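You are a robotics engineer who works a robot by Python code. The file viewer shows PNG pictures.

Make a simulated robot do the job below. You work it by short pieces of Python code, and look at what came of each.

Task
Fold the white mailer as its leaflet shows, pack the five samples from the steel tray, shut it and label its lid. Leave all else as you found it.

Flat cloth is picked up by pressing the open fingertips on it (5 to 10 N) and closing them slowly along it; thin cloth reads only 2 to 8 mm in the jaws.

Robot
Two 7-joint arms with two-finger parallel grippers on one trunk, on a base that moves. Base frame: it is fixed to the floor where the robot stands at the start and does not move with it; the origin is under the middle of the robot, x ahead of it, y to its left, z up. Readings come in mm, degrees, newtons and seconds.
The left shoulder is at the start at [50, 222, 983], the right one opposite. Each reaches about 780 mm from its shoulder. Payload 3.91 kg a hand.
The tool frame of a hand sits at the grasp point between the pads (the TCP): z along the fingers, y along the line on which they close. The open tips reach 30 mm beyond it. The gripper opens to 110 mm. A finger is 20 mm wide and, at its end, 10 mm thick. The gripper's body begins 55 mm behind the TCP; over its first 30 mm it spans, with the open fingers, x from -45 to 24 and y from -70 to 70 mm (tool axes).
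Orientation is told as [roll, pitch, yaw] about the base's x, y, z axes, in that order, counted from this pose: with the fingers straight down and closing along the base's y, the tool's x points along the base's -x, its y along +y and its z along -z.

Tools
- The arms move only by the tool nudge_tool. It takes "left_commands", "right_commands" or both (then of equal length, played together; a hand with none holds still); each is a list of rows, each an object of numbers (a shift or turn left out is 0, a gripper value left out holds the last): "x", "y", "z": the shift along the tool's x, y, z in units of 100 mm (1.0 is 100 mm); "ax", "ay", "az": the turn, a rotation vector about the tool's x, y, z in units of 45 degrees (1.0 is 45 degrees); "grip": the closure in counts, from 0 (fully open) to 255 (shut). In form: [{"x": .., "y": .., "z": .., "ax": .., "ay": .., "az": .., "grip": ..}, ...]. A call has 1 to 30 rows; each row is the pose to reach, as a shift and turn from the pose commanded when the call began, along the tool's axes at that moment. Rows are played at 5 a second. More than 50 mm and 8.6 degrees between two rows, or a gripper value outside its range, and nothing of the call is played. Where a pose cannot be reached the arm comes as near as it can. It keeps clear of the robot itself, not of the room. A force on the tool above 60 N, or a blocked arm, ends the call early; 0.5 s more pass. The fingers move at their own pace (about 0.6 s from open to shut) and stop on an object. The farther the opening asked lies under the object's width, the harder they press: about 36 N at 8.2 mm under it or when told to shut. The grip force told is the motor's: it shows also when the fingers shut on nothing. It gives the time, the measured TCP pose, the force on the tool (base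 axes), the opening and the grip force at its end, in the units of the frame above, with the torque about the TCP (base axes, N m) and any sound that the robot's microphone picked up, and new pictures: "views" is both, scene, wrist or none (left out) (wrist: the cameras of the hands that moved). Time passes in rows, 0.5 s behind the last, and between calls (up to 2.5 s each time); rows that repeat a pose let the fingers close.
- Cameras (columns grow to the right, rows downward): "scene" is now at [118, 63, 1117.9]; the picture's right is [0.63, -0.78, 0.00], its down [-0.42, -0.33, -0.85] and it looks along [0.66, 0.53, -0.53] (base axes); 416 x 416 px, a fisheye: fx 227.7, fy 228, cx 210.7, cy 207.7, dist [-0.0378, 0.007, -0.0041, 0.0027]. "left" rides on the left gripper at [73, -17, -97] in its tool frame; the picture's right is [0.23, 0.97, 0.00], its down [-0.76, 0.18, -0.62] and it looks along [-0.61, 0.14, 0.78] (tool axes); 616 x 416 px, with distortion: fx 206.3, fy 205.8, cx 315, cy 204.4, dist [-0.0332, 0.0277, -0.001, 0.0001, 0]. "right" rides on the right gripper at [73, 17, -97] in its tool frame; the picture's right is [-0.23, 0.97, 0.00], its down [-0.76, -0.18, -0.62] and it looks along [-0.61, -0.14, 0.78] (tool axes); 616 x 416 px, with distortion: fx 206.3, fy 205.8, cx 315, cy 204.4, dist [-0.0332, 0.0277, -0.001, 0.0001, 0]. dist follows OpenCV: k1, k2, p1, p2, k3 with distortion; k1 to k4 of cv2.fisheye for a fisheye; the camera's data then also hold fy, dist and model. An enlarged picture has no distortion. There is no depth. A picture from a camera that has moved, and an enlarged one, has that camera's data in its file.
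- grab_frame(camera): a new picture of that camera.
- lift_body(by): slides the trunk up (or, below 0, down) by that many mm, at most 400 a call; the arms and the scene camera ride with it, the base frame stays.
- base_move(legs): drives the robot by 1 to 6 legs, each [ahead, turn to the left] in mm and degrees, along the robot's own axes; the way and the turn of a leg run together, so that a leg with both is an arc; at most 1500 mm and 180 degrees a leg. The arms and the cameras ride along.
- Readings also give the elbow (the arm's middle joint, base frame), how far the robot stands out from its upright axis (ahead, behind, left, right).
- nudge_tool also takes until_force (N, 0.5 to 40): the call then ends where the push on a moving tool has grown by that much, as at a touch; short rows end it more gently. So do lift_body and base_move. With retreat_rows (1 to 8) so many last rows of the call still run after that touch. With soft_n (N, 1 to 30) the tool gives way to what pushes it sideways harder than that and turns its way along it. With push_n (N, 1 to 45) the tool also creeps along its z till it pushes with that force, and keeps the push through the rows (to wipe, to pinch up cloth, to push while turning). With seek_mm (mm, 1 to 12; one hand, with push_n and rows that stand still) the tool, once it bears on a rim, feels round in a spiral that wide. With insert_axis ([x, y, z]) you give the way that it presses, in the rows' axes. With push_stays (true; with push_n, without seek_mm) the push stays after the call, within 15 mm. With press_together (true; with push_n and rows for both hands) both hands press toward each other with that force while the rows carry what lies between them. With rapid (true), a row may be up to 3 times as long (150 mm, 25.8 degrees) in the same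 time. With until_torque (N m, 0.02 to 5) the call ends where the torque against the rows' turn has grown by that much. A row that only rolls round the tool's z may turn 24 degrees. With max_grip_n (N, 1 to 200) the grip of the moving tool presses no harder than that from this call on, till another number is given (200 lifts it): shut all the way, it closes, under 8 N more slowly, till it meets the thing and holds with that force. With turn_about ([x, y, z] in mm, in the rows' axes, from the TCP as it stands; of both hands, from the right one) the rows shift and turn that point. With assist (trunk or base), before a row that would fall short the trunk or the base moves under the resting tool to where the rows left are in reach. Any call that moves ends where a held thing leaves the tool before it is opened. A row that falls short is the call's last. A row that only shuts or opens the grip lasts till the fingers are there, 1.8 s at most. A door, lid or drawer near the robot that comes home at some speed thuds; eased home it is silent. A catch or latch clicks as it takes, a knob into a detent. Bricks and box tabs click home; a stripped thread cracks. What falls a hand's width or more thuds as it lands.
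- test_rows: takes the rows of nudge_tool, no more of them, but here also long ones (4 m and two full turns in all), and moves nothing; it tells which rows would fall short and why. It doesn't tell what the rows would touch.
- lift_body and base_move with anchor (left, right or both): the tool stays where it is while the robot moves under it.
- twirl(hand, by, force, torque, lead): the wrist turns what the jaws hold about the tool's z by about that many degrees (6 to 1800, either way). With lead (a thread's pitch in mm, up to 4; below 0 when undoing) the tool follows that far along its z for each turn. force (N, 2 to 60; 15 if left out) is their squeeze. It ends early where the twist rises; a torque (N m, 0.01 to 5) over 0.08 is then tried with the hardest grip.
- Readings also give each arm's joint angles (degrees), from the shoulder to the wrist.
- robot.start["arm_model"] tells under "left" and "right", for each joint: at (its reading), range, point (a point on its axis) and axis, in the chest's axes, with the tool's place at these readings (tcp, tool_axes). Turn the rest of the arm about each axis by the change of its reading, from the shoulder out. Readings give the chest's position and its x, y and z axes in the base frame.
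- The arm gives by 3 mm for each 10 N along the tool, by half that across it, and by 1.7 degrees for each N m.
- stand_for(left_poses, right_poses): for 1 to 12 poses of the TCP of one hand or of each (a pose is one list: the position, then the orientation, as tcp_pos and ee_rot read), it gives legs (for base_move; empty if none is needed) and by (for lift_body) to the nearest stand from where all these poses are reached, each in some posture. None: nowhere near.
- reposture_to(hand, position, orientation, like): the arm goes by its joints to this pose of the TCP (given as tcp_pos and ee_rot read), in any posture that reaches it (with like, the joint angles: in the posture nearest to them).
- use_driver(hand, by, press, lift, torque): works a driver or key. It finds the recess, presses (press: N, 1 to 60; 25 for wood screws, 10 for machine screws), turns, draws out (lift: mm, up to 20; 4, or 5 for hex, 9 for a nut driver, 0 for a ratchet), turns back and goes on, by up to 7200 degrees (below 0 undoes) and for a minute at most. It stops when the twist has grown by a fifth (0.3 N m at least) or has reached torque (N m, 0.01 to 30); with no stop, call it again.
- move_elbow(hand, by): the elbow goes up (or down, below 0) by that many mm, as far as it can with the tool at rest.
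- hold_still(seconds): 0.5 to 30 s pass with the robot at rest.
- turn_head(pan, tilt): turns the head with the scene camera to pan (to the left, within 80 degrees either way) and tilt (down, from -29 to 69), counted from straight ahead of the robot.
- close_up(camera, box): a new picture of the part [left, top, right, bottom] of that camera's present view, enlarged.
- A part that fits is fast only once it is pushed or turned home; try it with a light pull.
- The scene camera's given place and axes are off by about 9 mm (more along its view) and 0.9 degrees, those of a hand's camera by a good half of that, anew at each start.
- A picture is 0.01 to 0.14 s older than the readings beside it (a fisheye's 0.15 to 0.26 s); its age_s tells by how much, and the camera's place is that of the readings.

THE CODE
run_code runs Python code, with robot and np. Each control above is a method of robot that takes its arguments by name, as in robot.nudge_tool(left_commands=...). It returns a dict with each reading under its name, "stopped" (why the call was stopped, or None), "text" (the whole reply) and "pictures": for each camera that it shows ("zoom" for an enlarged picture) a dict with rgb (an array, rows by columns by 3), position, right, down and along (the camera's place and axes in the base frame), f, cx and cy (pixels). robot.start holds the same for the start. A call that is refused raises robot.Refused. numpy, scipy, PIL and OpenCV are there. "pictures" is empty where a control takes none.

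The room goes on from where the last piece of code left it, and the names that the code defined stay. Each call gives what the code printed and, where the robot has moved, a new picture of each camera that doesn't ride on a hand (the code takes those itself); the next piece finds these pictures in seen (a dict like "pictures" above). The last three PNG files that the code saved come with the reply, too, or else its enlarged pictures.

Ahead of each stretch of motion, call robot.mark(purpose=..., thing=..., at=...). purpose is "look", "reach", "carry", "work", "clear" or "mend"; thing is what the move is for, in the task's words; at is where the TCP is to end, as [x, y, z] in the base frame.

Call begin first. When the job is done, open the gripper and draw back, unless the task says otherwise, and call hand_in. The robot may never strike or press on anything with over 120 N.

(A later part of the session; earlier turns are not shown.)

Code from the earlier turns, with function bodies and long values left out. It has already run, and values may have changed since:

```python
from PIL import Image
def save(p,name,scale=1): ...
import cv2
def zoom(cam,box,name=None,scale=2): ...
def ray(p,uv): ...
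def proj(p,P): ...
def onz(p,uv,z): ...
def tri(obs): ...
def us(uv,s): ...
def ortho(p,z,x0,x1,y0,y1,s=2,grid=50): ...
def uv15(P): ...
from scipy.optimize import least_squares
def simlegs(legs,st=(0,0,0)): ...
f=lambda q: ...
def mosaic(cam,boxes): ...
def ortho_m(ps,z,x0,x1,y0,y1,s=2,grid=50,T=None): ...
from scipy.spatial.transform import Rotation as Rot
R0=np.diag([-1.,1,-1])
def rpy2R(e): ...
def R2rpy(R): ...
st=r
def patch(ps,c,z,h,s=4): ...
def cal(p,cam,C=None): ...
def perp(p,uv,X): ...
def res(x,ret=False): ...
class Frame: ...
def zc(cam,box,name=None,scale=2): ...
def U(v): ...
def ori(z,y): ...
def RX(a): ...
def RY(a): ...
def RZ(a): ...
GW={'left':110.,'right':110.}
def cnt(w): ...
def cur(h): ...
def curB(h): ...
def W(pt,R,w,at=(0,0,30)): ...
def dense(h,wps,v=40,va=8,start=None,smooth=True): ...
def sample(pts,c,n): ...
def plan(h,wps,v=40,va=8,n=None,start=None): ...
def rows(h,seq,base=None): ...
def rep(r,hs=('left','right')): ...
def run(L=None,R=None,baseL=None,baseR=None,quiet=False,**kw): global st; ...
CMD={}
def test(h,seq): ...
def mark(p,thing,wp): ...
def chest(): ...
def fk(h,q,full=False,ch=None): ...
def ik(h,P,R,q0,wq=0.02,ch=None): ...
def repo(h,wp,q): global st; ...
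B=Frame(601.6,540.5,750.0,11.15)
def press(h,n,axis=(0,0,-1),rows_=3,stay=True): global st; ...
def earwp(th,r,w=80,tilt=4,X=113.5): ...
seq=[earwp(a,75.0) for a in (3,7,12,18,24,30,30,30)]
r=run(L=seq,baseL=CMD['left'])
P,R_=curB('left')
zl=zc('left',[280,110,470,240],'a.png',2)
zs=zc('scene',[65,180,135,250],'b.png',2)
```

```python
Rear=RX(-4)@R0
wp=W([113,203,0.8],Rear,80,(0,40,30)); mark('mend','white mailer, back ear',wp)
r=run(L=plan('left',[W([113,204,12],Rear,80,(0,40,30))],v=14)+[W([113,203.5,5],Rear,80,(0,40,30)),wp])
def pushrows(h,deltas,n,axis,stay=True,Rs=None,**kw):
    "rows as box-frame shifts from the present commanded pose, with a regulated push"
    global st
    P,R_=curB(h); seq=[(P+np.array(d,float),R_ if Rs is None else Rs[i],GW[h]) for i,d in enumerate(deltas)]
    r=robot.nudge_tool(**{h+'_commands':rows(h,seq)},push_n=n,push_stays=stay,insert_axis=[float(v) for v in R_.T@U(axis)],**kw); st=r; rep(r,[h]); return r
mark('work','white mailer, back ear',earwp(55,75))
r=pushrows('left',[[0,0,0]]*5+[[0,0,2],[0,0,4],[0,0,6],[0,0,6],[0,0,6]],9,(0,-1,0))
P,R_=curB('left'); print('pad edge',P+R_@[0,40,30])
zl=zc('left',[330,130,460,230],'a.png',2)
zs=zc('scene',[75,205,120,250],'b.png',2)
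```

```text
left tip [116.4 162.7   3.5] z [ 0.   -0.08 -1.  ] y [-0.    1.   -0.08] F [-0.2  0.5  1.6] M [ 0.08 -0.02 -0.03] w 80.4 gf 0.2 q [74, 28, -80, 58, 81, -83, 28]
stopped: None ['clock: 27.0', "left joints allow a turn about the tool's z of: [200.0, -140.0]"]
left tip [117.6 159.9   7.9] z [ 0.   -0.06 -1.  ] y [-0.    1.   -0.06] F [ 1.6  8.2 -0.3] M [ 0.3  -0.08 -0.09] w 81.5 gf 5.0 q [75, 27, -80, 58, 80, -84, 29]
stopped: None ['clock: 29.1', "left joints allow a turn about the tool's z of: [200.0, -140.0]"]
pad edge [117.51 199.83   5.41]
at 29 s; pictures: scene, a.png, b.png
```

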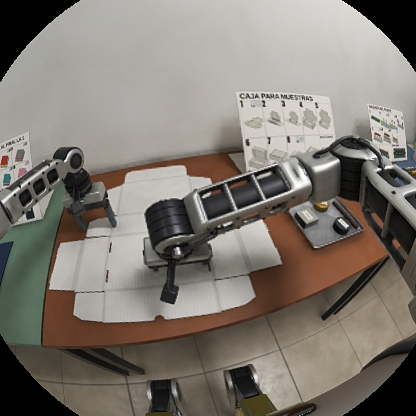

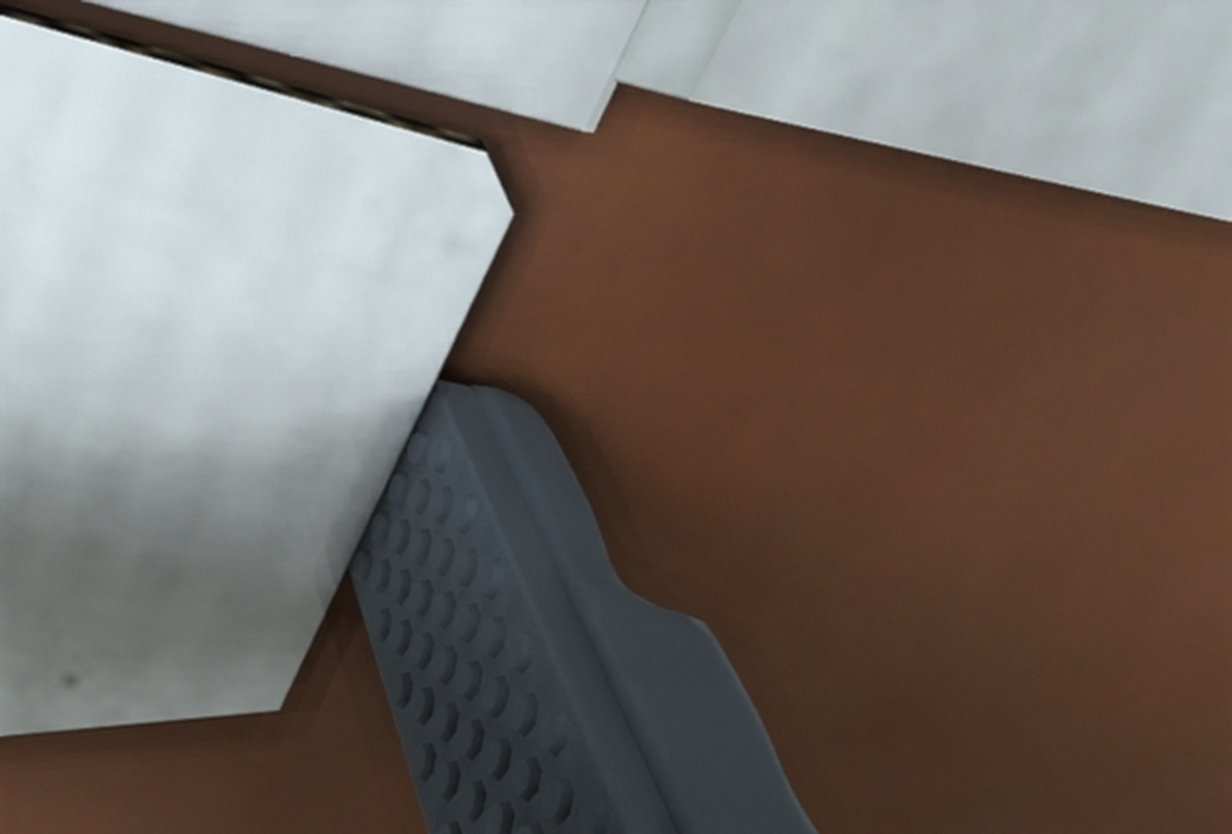

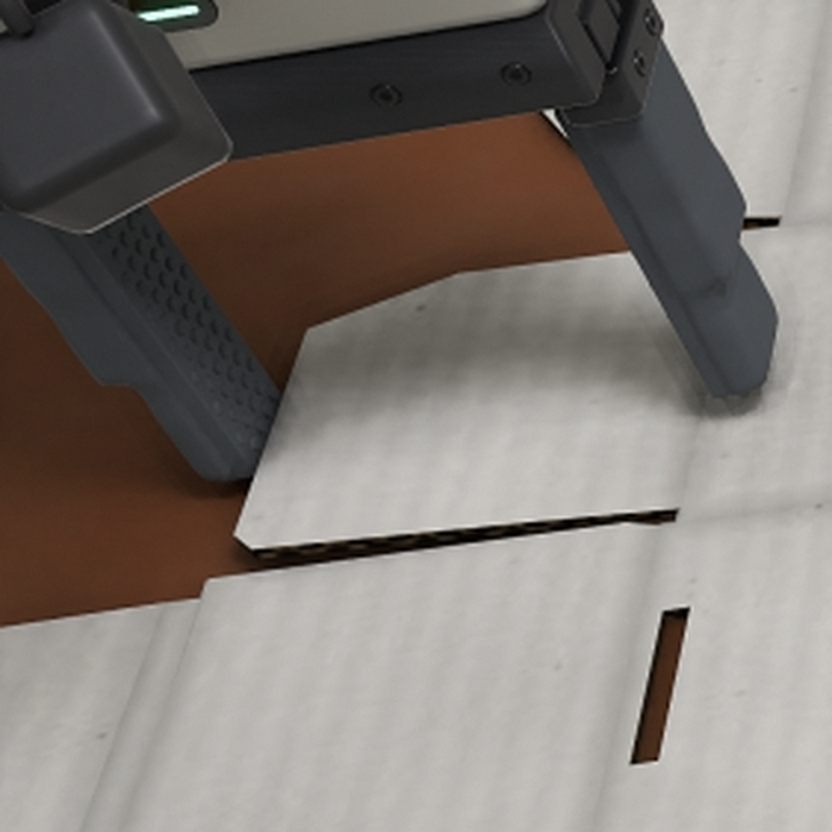

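```python
def arcd(a0,angs,r=77,dirv=(0,1,0)):
    d=U(dirv); f=lambda a: d*r*np.cos(np.radians(a))+np.array([0,0,r*np.sin(np.radians(a))])
    return [f(a)-f(a0) for a in angs], -U(f((a0+angs[-1])/2))
D,ax=arcd(4,[8,13,18,24,30,30,30])
r=pushrows('left',D,8,ax); print(r['left_mean force'])
P,R_=curB('left'); print('pad edge',P+R_@[0,40,30])
zl=zc('left',[280,110,470,240],'a.png',2)
zs=zc('scene',[65,180,135,250],'b.png',2)
```

```text
left tip [116.9 150.8  43.8] z [ 0.   -0.06 -1.  ] y [-0.    1.   -0.06] F [2.2 5.9 2. ] M [ 0.25 -0.02 -0.04] w 80.9 gf 2.9 q [78, 27, -79, 60, 81, -88, 31]
stopped: None ['clock: 30.7', "left joints allow a turn about the tool's z of: [200.0, -140.0]"]
[0.18, 6.93, 2.92]
pad edge [116.89 190.69  41.31]
at 31 s; pictures: scene, a.png, b.png
```

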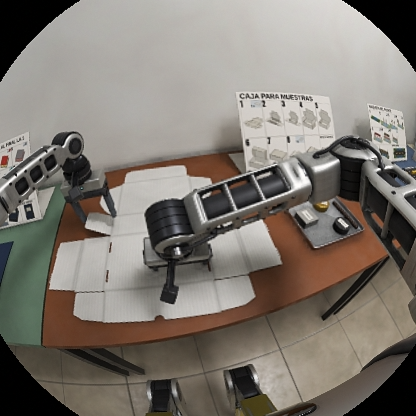

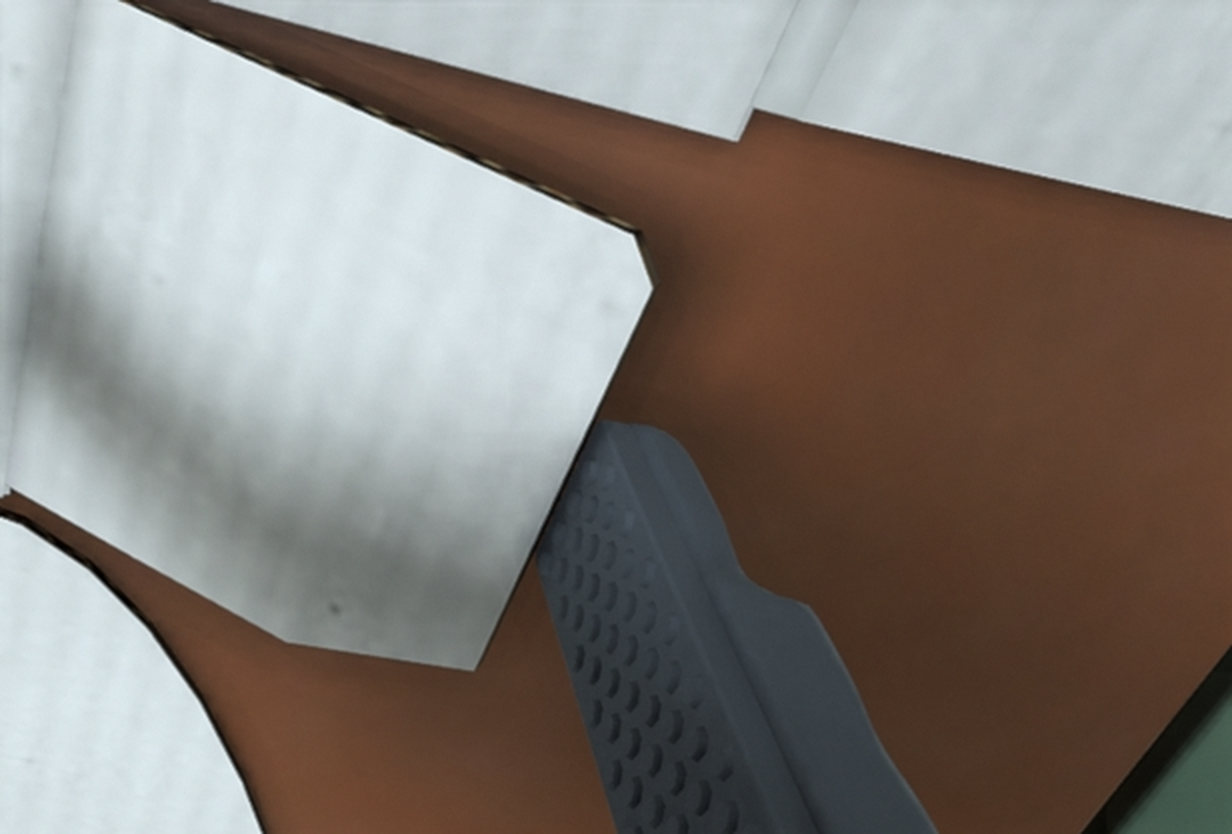

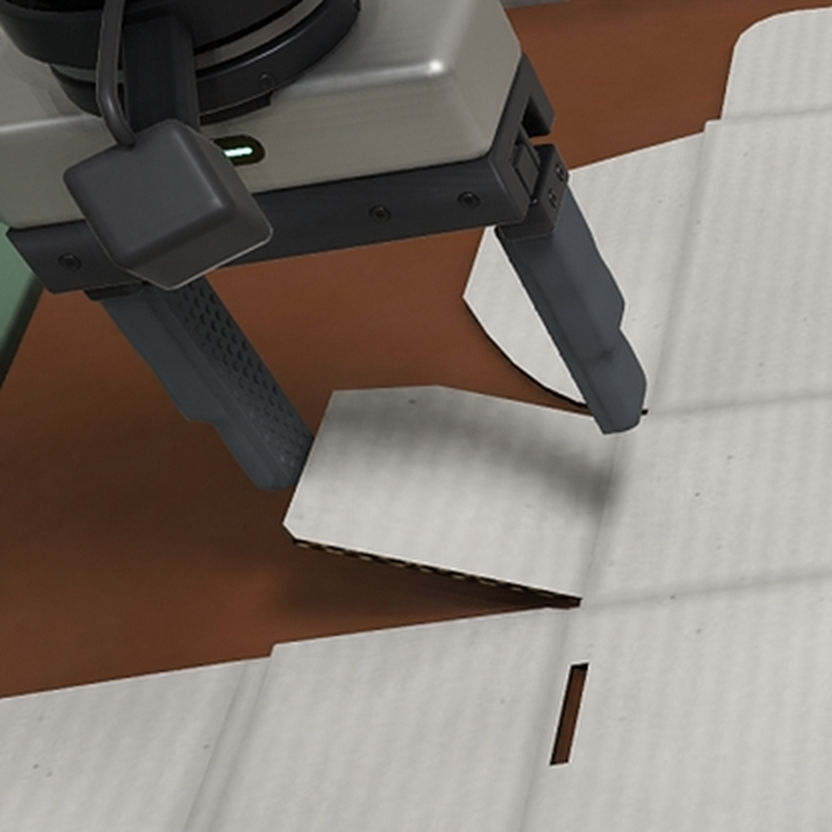

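```python
D,ax=arcd(30,[36,43,50,57,63,69,75,75,75])
r=pushrows('left',D,7,ax,stay=False); print(r['left_mean force'])
P,R_=curB('left'); print('pad edge',P+R_@[0,40,30])
zs=zc('scene',[65,170,145,250],'a.png',2)
# off the edge, radially, already tilting toward the ear
wp=W([113,160,95],RX(-20)@R0,70,(0,0,30))
r=run(L=[(P+[0,1.5,5],R_,80)]+plan('left',[wp],start=(P+[0,1.5,5],R_,80),v=15))
zl=zc('left',[200,90,470,270],'b.png',2)
zs=zc('scene',[65,170,145,250],'c.png',2)
```

```text
left tip [116.9  99.6  80.7] z [ 0.   -0.07 -1.  ] y [-0.    1.   -0.07] F [-0.9  1.5  4.4] M [ 0.22 -0.01  0.  ] w 80.3 gf 0.7 q [81, 22, -77, 60, 81, -92, 36]
stopped: None ['clock: 32.8', "left joints allow a turn about the tool's z of: [200.0, -140.0]"]
[-0.32, 1.19, 2.52]
pad edge [116.79 139.55  77.88]
left tip [111.5 157.8  92.5] z [-0.   -0.34 -0.94] y [ 0.    0.94 -0.34] F [-0.9 -0.3  0.7] M [ 0.01 -0.03 -0.02] w 69.7 gf 0.0 q [76, 34, -68, 61, 92, -89, 23]
stopped: None ['clock: 34.4', "left joints allow a turn about the tool's z of: [190.0, -150.0]"]
at 34 s; pictures: scene, a.png, b.png, c.png
```

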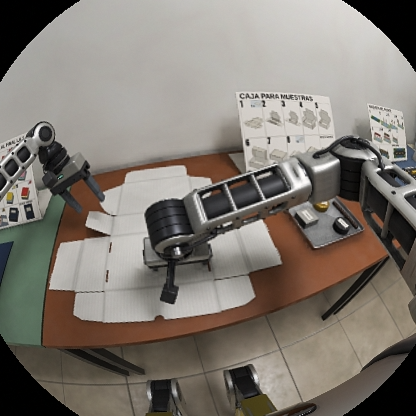

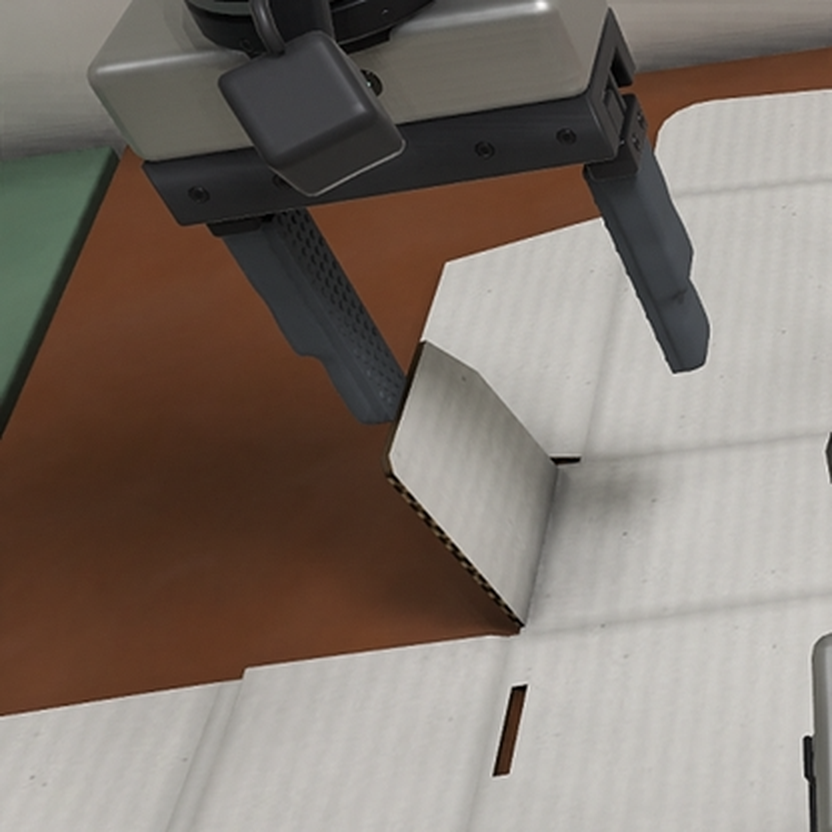

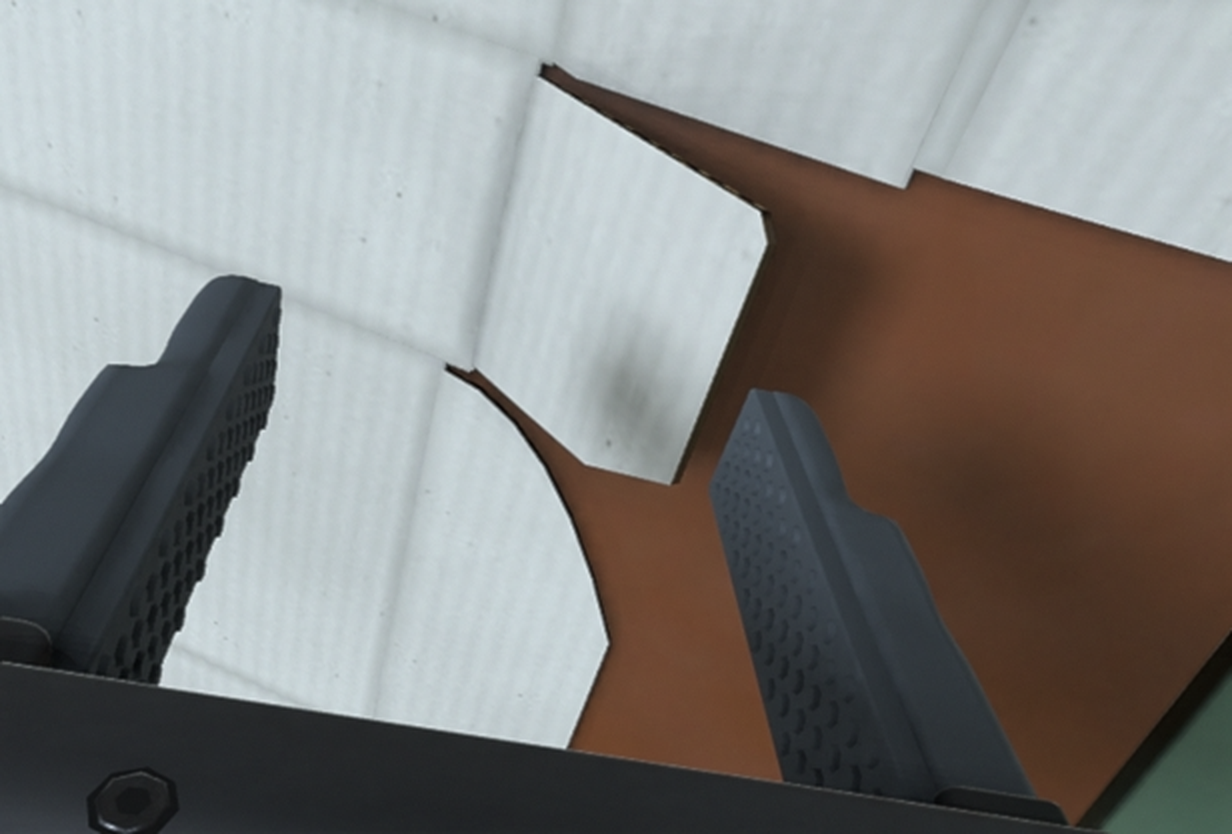

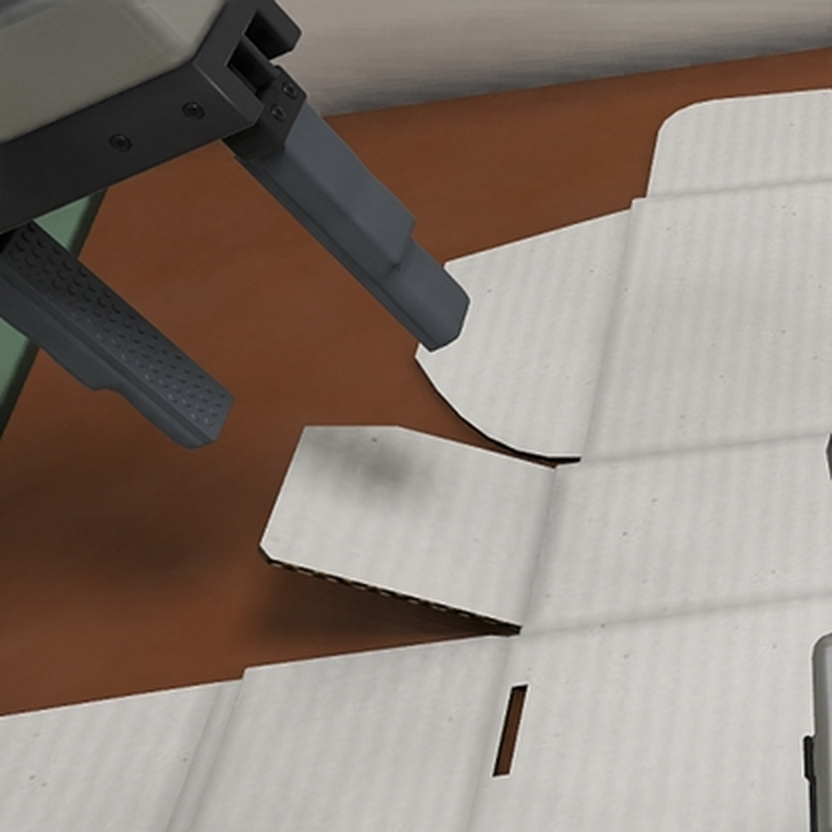

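```python
# panels: name -> (parent, hinge point (flat), hinge axis (positive = fold up), outline in flat coordinates)
def _m(pts,s): return [(x,y*s) for x,y in pts]
PAN={'floor':(None,None,None,[(-81.5,-126.5),(81.5,-126.5),(81.5,126.5),(-81.5,126.5)]),
'front':('floor',(-81.5,0),(0,1,0),[(-81.5,-123),(-81.5,123),(-159,123),(-159,11),(-148.5,0),(-159,-11),(-159,-123)]),
'back':('floor',(81.5,0),(0,-1,0),[(81.5,-123),(81.5,123),(159,123),(159,-123)]),
'lid':('back',(159,0),(0,-1,0),[(159,-115),(159,115),(317.5,115),(317.5,-115)]),
'tuck':('lid',(317.5,0),(0,-1,0),[(317.5,-110),(317.5,110),(370,110),(384,104),(389,90),(389,-90),(384,-104),(370,-110)])}
for n,s in (('L',1),('R',-1)):
    PAN['eF'+n]=('front',(0,123*s),(s,0,0),_m([(-84.5,123),(-84.5,196),(-88,200),(-141.5,200),(-153.5,175.5),(-157.5,123)],s))
    PAN['eB'+n]=('back',(0,123*s),(s,0,0),_m([(84.5,123),(84.5,196),(88,200),(141.5,200),(153.5,175.5),(157.5,123)],s))
    PAN['out'+n]=('floor',(0,126.5*s),(s,0,0),_m([(-82.5,126.5),(-82.5,204),(82.5,204),(82.5,126.5)],s))
    PAN['br'+n]=('out'+n,(0,204*s),(s,0,0),_m([(-79,204),(-79,211),(79,211),(79,204)],s))
    PAN['in'+n]=('br'+n,(0,211*s),(s,0,0),_m([(-79,211),(-76,287),(76,287),(79,211)],s))
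    PAN['w'+n]=('lid',(0,115*s),(s,0,0),_m([(162,115),(165,128),(170,140),(180,152),(200,166),(229,183),(287,183),(311,115)],s))
ANG={k:0. for k in PAN}
def ptf(n,A):
    if PAN[n][0] is None: return np.eye(3),np.zeros(3)
    R_,t=ptf(PAN[n][0],A); h=np.array([*PAN[n][1],1.5]); Ri=Rot.from_rotvec(np.array(PAN[n][2])*np.radians(A.get(n,0))).as_matrix()
    return R_@Ri,t+R_@(h-Ri@h)
def pp(n,xy,A=None,z=1.5):
    R_,t=ptf(n,A or ANG); xy=np.atleast_2d(np.array(xy,float)); P=np.c_[xy,np.full(len(xy),z)]@R_.T+t
    return P[0] if len(P)==1 else P
def overlay(p,name,A=None,scale=2,Bf=None,only=None,z=3):
    im=np.array(Image.fromarray(p['rgb']).resize((int(p['rgb'].shape[1]*scale),int(p['rgb'].shape[0]*scale)),Image.LANCZOS)); ov=im.copy()
    for n in (only or PAN):
        o=np.array(PAN[n][3]+PAN[n][3][:1],float)
        o=np.concatenate([np.linspace(a,b,6) for a,b in zip(o,o[1:])])
        Pw=(Bf or B)(pp(n,o,A,z)); ok=((Pw-p['position'])@p['along'])>15
        uv=(proj(p,Pw)+.5)*scale-.5
        for i in range(len(uv)-1):
            if ok[i] and ok[i+1] and np.abs(uv[i:i+2]).max()<5000: cv2.line(ov,tuple(np.int32(uv[i]*16)),tuple(np.int32(uv[i+1]*16)),(255,0,60),1,cv2.LINE_AA,4)
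    Image.fromarray(cv2.addWeighted(im,.35,ov,.65,0)).save(name)
def fit(obs,free,pose=False,A=None,apply=True):
    "obs: (picture, panel, flat xy, z, pixel)"
    global B
    A=dict(A or ANG)
    def mk(x):
        a=dict(A); a.update(zip(free,x)); b=Frame(x[-3],x[-2],B.o[2],x[-1]) if pose else B
        return a,b
    def f(x):
        a,b=mk(x); return np.r_[np.concatenate([perp(p,uv,b(pp(n,xy,a,z))) for p,n,xy,z,uv in obs]),(x-x0)*0.002]
    x0=np.array([A[k] for k in free]+([B.o[0],B.o[1],B.a] if pose else []),float)
    s=least_squares(f,x0); a,b=mk(s.x)
    print({k:round(float(a[k]),1) for k in free},'pose',b.o[:2],round(b.a,2),'res',np.linalg.norm(s.fun[:3*len(obs)].reshape(-1,3),axis=1).round(1))
    if apply: ANG.update(a); B=b
fit([(zs,'eBL',(88,200),3,us((260,544),2)),(zs,'eBL',(141.5,200),3,us((304,427),2)),(zl,'eBL',(88,200),3,us((768,243),2)),(zl,'eBL',(141.5,200),3,us((674,483),2))],['eBL'])
zs=zc('scene',[65,170,145,250]); overlay(zs,'a.png')
```

```text
{'eBL': 35.8} pose [601.6 540.5] 11.15 res [1.4 0.7 2.8 2.2]
at 34 s; pictures: a.png
```

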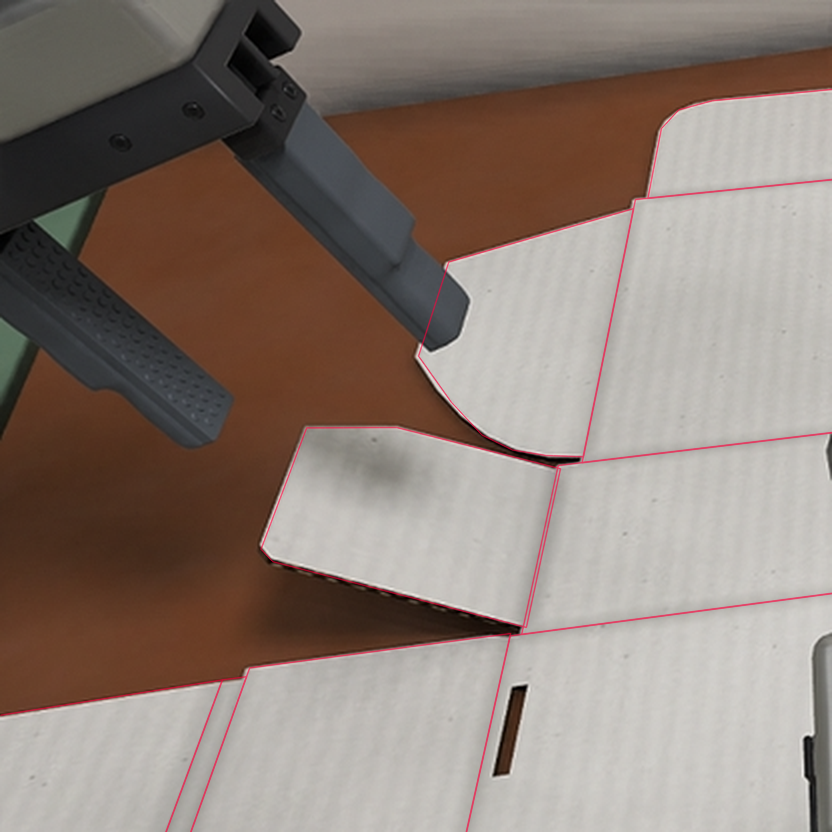

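```python
from matplotlib.path import Path as MPath
```

```text
Traceback (most recent call last):
  File "code28", line 2, in <module>
    from matplotlib.path import Path as MPath
ModuleNotFoundError: No module named 'matplotlib'
at 34 s; pictures: none, as the robot has not moved
```

```python
def boxpts(lo,hi,d=6):
    g=[np.linspace(a,b,max(2,int(np.ceil((b-a)/d))+1)) for a,b in zip(lo,hi)]
    P=np.stack(np.meshgrid(*g,indexing='ij'),-1).reshape(-1,3)
    return P[np.any(np.isclose(P,lo)|np.isclose(P,hi),1)]
def cylpts(r,z0,z1,d=8):
    return np.array([(r*np.cos(a),r*np.sin(a),z) for z in np.arange(z0,z1+.1,d) for a in np.linspace(0,2*np.pi,28,endpoint=False)])
_G={}
def gparts(h,w):
    k=(h,round(w))
    if k not in _G:
        s=-1 if h=='left' else 1
        Rc=np.array([[-0.23*s,0.97,0],[-0.76,-0.18*s,-0.62],[-0.61,-0.14*s,0.78]]).T
        f=np.r_[boxpts([-10,w/2,2],[10,w/2+10,30],4),boxpts([-11,w/2,-55],[11,w/2+15,2],4)]
        _G[k]={'f+':f,'f-':f*[1,-1,1],'body':np.r_[boxpts([-24,-70,-80],[24,70,-55]),boxpts([-45,-66,-115],[24,66,-75])],
        'cam':boxpts([-17,-17,-34],[17,17,2])@Rc.T+[73,17*s,-97],'wrist':np.r_[cylpts(40,-150,-115),cylpts(48,-232,-150)]}
    return _G[k]
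def pdist(Pts,n,A):
    R_,t=ptf(n,A); Q=(Pts-t)@R_; o=np.array(PAN[n][3],float); dz=np.maximum(np.abs(Q[:,2]-1.5)-1.5,0); q=Q[:,:2]
    d=np.full(len(q),1e9); ins=np.zeros(len(q),bool)
    for a,b in zip(o,np.roll(o,-1,0)):
        e=b-a; u=np.clip((q-a)@e/(e@e),0,1); d=np.minimum(d,np.linalg.norm(q-a-u[:,None]*e,axis=1))
        if a[1]!=b[1]: ins^=((a[1]>q[:,1])!=(b[1]>q[:,1]))&(q[:,0]<a[0]+(q[:,1]-a[1])*e[0]/e[1])
    d[ins]=0
    return np.hypot(d,dz).min()
def clear(h,wp,A=None,thr=15,skip=()):
    A=A or ANG; out=[]
    for k,G in gparts(h,wp[2]).items():
        Pts=G@wp[1].T+wp[0]
        if Pts[:,2].min()<thr: out.append(f'{k}/table {Pts[:,2].min():.0f}')
        for n in PAN:
            if n in skip and k[0]=='f': continue
            d=pdist(Pts,n,A)
            if d<thr: out.append(f'{k}/{n} {d:.0f}')
    return out
from scipy.spatial import cKDTree
def hands(wl,wr):
    a=np.concatenate([G@wl[1].T+wl[0] for G in gparts('left',wl[2]).values()]); b=np.concatenate([G@wr[1].T+wr[0] for G in gparts('right',wr[2]).values()])
    return cKDTree(a).query(b)[0].min()
def AA(**k): a=dict(ANG); a.update(k); return a
def forkB(phi,eps,beta,r,s,w):
    A=AA(back=phi,eBL=eps); R_,t=ptf('eBL',A); b=np.radians(beta)
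    return W(pp('eBL',(81.5+s,123+r),A),R_@ori([-np.sin(b),-np.cos(b),0],[0,0,-1]),w),A
key=np.array([(0,48,-5,24,48),(15,47,0,24,49),(30,46,8,24,50),(45,43,15,24,50),(60,38,23,24,50),(72,30,30,24,50),(82,18,35,25,50),(90,6,37,26,50),(100,2,38,26,50),(118,0,38,26,50),(135,0,38,26,50)],float)
q=np.array(st['left_joint angles'])
Rh2=RY(-46)@R0; holdR=W([-31.5,-54,3],Rh2,100,(10,0,30))
for k in key:
    wp,A=forkB(*k,6); q,e=ik('left',wp[0],wp[1],q)
    print(k[:3],q.round(),round(e,1),clear('left',wp,A,skip=('eBL',)),'| R',clear('right',holdR,A,25,skip=('floor','outR','front')),round(hands(wp,holdR)))
```

```text
[ 0. 48. -5.] [ 62.  32. -57.  49. 103. -76.   5.] 0.0 ['f+/table 10'] | R ['f+/table 3', 'f-/table 3'] 184
[15. 47.  0.] [ 57.  38. -55.  62. 103. -69.   0.] 0.0 [] | R ['f+/table 3', 'f-/table 3'] 181
[30. 46.  8.] [ 54.  42. -53.  69. 102. -65.  -7.] 0.0 [] | R ['f+/table 3', 'f-/table 3'] 176
[45. 43. 15.] [ 50.  45. -50.  76. 103. -61. -17.] 0.0 [] | R ['f+/table 3', 'f-/table 3'] 170
[60. 38. 23.] [ 47.  48. -48.  80. 104. -60. -29.] 0.0 [] | R ['f+/table 3', 'f-/table 3'] 166
[72. 30. 30.] [ 46.  47. -46.  79. 106. -63. -44.] 0.0 [] | R ['f+/table 3', 'f-/table 3'] 164
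[82. 18. 35.] [ 48.  45. -45.  73. 109. -70. -62.] 0.0 [] | R ['f+/table 3', 'f-/table 3'] 165
[90.  6. 37.] [ 50.  42. -45.  66. 109. -78. -78.] 0.0 [] | R ['f+/table 3', 'f-/table 3'] 165
[100.   2.  38.] [ 46.  45. -43.  72. 108. -73. -86.] 0.0 [] | R ['f+/table 3', 'f-/table 3'] 161
[118.   0.  38.] [  35.   50.  -37.   85.  108.  -60. -100.] 0.0 [] | R ['f+/table 3', 'f-/table 3'] 152
[135.   0.  38.] [  21.   52.  -29.   92.  110.  -48. -118.] 0.0 ['body/table 11', 'body/inL 8', 'cam/table 13', 'cam/inL 13'] | R ['f+/table 3', 'f-/table 3', 'body/lid 24', 'body/wR 24', 'wrist/tuck 23'] 146
at 34 s; pictures: none, as the robot has not moved
```

```python
P,R_=curB('right')
mark('work','white mailer, hold its floor',holdR)
rw=[dict(ay=float(a/45),grip=cnt(100)) for a in (-5,-10,-15,-20,-25,-25,-25)]
print((R_@Rot.from_rotvec([0,np.radians(-25),0]).as_matrix())[:,2])
rt=[dict(x=d['x'],y=d['y'],z=d['z'],ax=d['ax'],ay=d['ay'],az=d['az']) for d in rows('right',[holdR])]
print(robot.test_rows(right_commands=rt)['text'])
r=robot.nudge_tool(right_commands=rw,turn_about=[10,0,30],push_n=25,push_stays=True,insert_axis=[float(v) for v in R_.T@[0,0,-1]]); st=r; rep(r,['right'])
wps=[forkB(0,45,-5,90,44,48)[0],forkB(0,45,-5,68,46,44)[0],forkB(0,47,-5,42,48,22)[0],forkB(0,48,-5,24,48,7)[0]]
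seq=plan('left',wps,v=14)
for s_ in seq: print(clear('left',s_,thr=6))
mark('reach','white mailer, back ear',wps[-1])
r=run(L=seq+[seq[-1]]*2); rep(r,['right'])
zl=zc('left',[200,90,470,270],'a.png',2)
zs=zc('scene',[55,170,145,260],'b.png',2)
```

```text
[ 0.72 -0.   -0.7 ]
every row is in reach
right tip [-30.1 -52.9  10.4] z [ 0.73  0.   -0.68] y [-0.  1.  0.] F [-1.1  0.8 24.4] M [-0.18 -0.37  0.03] w 99.8 gf 0.2 q [80, 11, -116, 116, -154, 92, -61]
stopped: None ['clock: 36.2', "right joints allow a turn about the tool's z of: [240.0, -150.0]"]
[]
[]
[]
[]
[]
['f+/eBL 6']
['f+/eBL 0']
['f+/eBL 0']
['f+/eBL 0']
left tip [129.6 138.7  18.6] z [ 0.08 -0.67 -0.73] y [-0.    0.74 -0.68] F [-0.1  0.2  0.3] M [ 0.01 -0.01 -0.03] w 7.2 gf 0.0 q [62, 32, -59, 49, 105, -75, 4]
stopped: None ['clock: 38.5', "left joints allow a turn about the tool's z of: [170.0, -170.0]"]
right tip [-29.8 -52.7  10.4] z [ 0.73 -0.   -0.68] y [0. 1. 0.] F [ 1.1 -0.8 26.5] M [-0.15 -0.37  0.02] w 99.8 gf 0.0 q [80, 11, -116, 116, -154, 92, -61]
stopped: None ['clock: 38.5', "left joints allow a turn about the tool's z of: [170.0, -170.0]"]
at 39 s; pictures: scene, a.png, b.png
```

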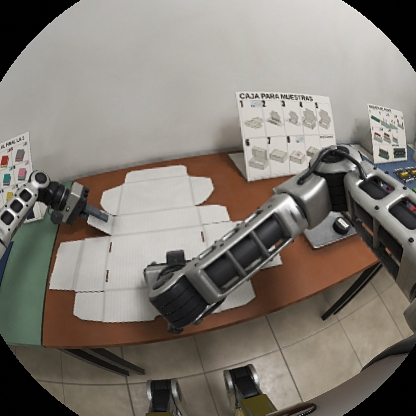

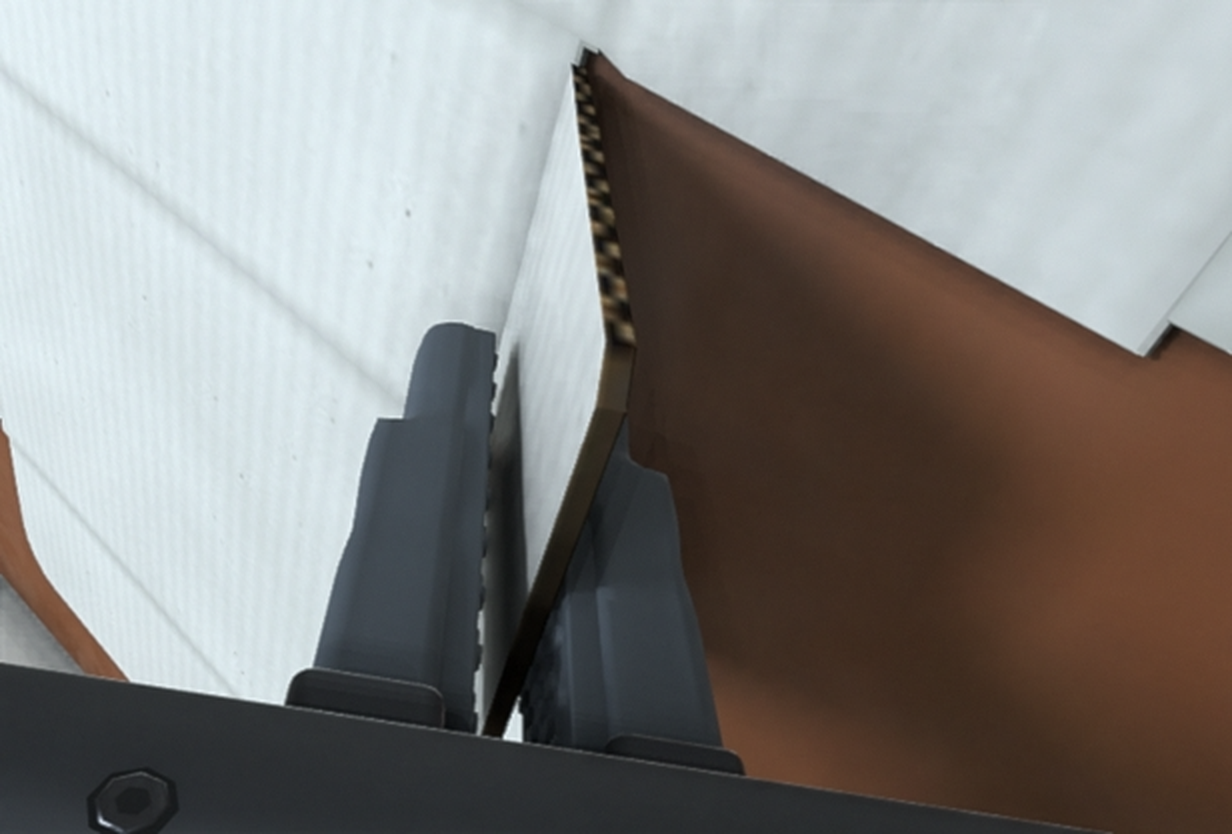

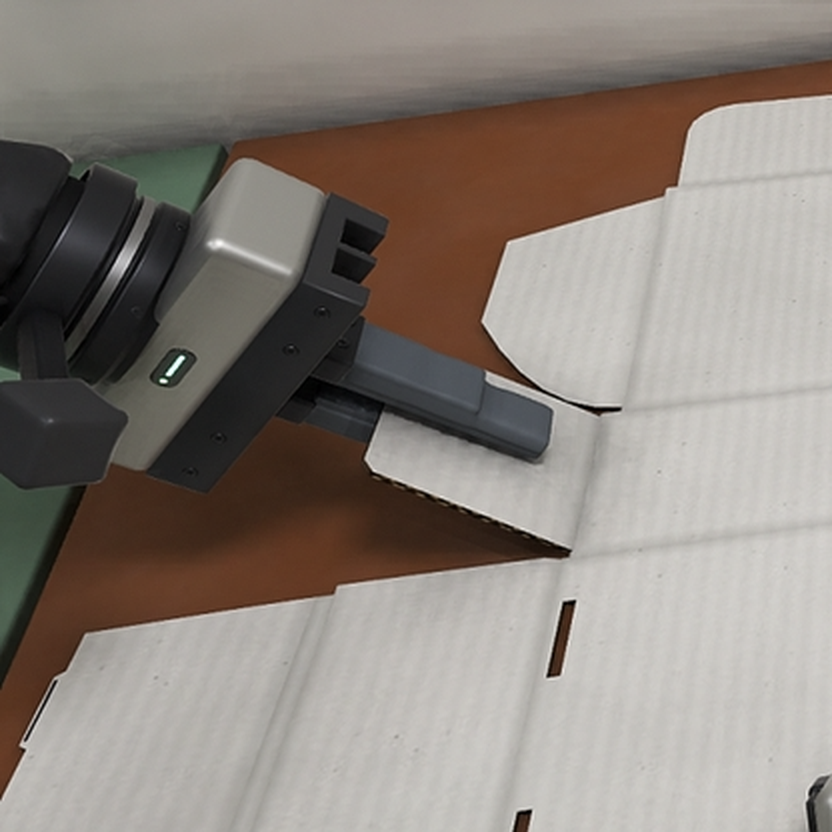

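```python
def kint(key,phis): return [np.array([np.interp(p,key[:,0],key[:,i]) for i in range(key.shape[1])]) for p in phis]
seq=[forkB(*k,7)[0] for k in kint(key,[3,7,12,17,22,28,34,40,45,45,45])]
test('left',seq)
mark('work','white mailer, back wall',forkB(*key[-1],7)[0])
r=run(L=seq,baseL=CMD['left']); rep(r,['right']); print(r['left_mean force'])
zs=zc('scene',[40,110,230,300]); overlay(zs,'a.png',AA(back=45,eBL=43),2.5)
zs=zc('scene',[55,160,145,260],'b.png',2)
```

```text
left every row is in reach
left tip [110.5 144.5  46.8] z [ 0.3  -0.69 -0.65] y [ 0.5   0.7  -0.51] F [ 5.7  4.  -6. ] M [ 0.38 -0.01  0.44] w 9.3 gf 10.6 q [51, 46, -51, 76, 103, -60, -16]
stopped: None ['clock: 41.0', "left joints allow a turn about the tool's z of: [150.0, -190.0]"]
right tip [-30.2 -50.5  11. ] z [ 0.73  0.   -0.68] y [-0.  1.  0.] F [-1.3 -0.3 27.1] M [-0.13 -0.4   0.1 ] w 99.8 gf 0.1 q [80, 11, -116, 116, -154, 92, -61]
stopped: None ['clock: 41.0', "left joints allow a turn about the tool's z of: [150.0, -190.0]"]
[4.37, 5.96, -6.32]
at 41 s; pictures: scene, a.png, b.png
```

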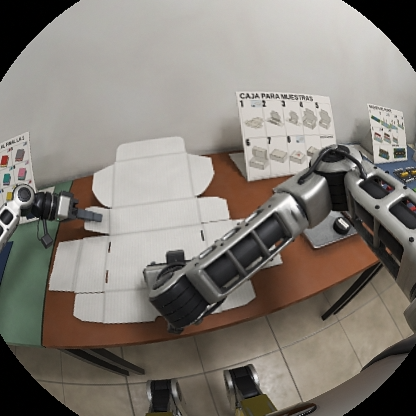

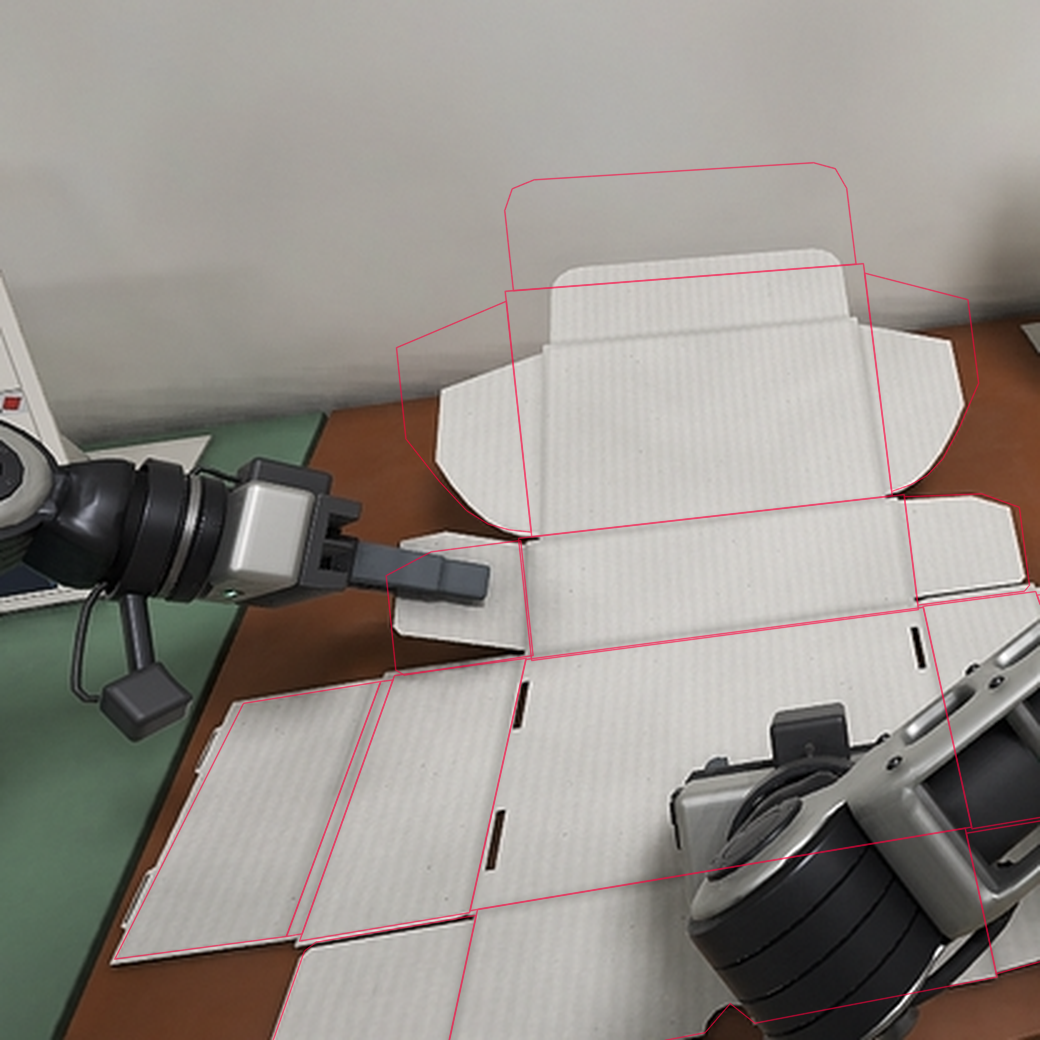

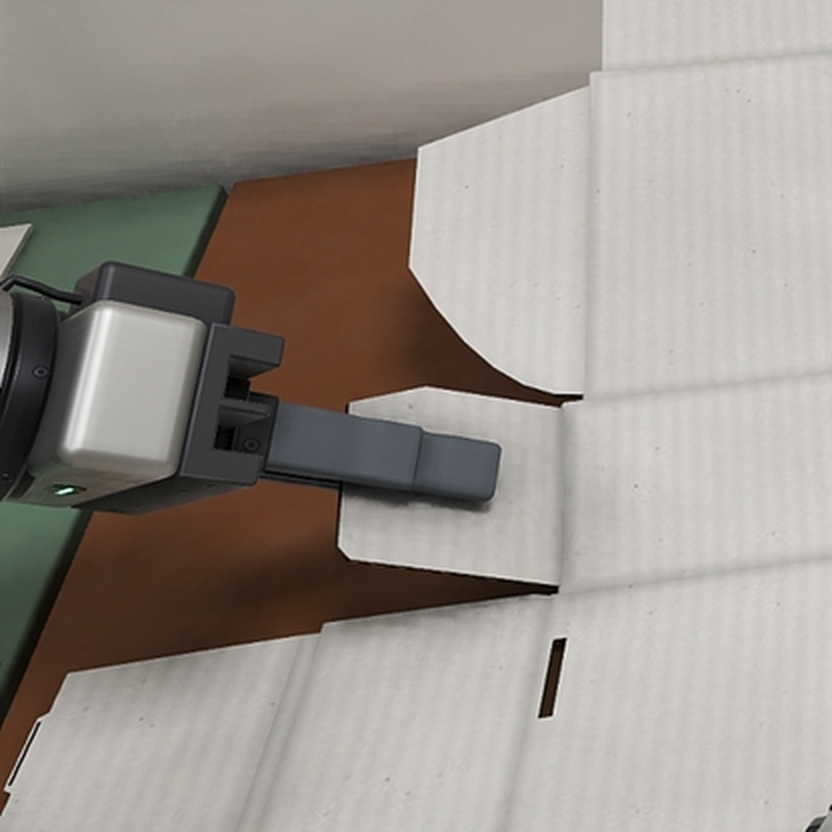

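```python
za=zc('scene',[40,110,230,300])
o=lambda n,xy,uv,p=za,s=2.5,z=3:(p,n,xy,z,us(uv,s))
ob=[o('floor',(43,119.5),(521,704)),o('floor',(-43,119.5),(495,839)),o('floor',(43,-119.5),(918,647)),o('floor',(-83,124),(474,913)),o('inL',(-76,287),(111,963)),o('inL',(76,287),(234,702)),
o('lid',(317.5,115),(545,346)),o('lid',(317.5,-115),(857,318)),o('wL',(287,183),(441,389)),o('wR',(287,-183),(949,341)),o('back',(160,115),(538,539)),o('back',(160,-115),(888,496)),o('eBR',(141.5,-200),(1010,505)),o('eBL',(88,200),(394,624))]
fit(ob,['back','lid','eBL'],pose=True,A=AA(back=30),apply=False)
fit(ob[:6],[],pose=True,apply=False)
```

```text
{'back': 26.0, 'lid': -1.8, 'eBL': 49.6} pose [604.54 542.94] 11.67 res [1.4 2.8 0.6 2.3 2.4 2.5 1.8 1.2 0.9 0.7 2.  3.5 3.3 5.8]
{} pose [603.49 543.15] 11.89 res [1.4 1.5 1.2 1.3 0.7 2.4]
at 41 s; pictures: 092_zoom.png
```

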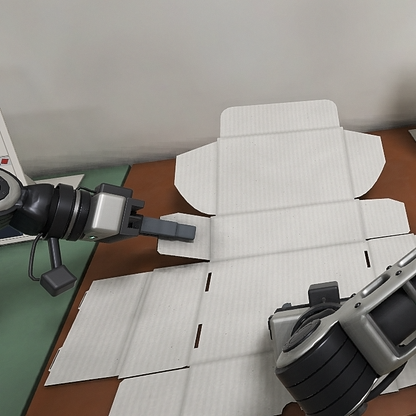

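```python
mark('work','white mailer, hold its floor',curB('right'))
r=press('right',36,rows_=3)
key2=np.array([(45,43,15,24,50),(60,35,25,24,52),(72,25,32,24,53),(82,14,36,25,53),(90,5,38,26,53)],float)
seq=[forkB(*k,7)[0] for k in kint(key2,[49,53,57,61,65,69,73,77,80,83,86,88,90,90,90])]
for s_ in seq[::3]: print(clear('left',s_,AA(back=60),thr=12,skip=('eBL',)))
mark('work','white mailer, back wall',forkB(*key[-1],7)[0])
r=run(L=seq,baseL=CMD['left']); rep(r,['right']); print(r['left_mean force'])
zs=zc('scene',[30,80,250,300]); overlay(zs,'a.png',AA(back=80,eBL=10),2.5)
zs=zc('scene',[55,160,145,260],'b.png',2)
```

```text
right tip [-30.1 -50.9  10.8] z [ 0.74  0.   -0.68] y [-0.  1.  0.] F [-1.5 -0.5 35.8] M [-0.24 -0.48  0.  ] w 99.8 gf 0.0 q [80, 11, -116, 116, -155, 92, -60]
stopped: None ['clock: 42.0', "right joints allow a turn about the tool's z of: [240.0, -150.0]"]
[]
[]
[]
[]
[]
left tip [ 84.8 155.   53.2] z [ 0.1  -0.78 -0.62] y [0.99 0.12 0.01] F [ 7.1  9.9 -8.5] M [ 0.05 -0.11  0.82] w 11.1 gf 17.7 q [51, 42, -46, 66, 109, -77, -78]
stopped: None ['clock: 45.3', "left joints allow a turn about the tool's z of: [90.0, -260.0]"]
right tip [-27.7 -50.5  12.4] z [ 0.74  0.01 -0.67] y [-0.    1.    0.02] F [-0.1 -0.4 36.3] M [ 0.31 -0.59 -0.03] w 99.8 gf 0.1 q [80, 12, -116, 116, -156, 92, -60]
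stopped: None ['clock: 45.3', "left joints allow a turn about the tool's z of: [90.0, -260.0]"]
[5.52, 10.55, -8.64]
at 45 s; pictures: scene, a.png, b.png
```

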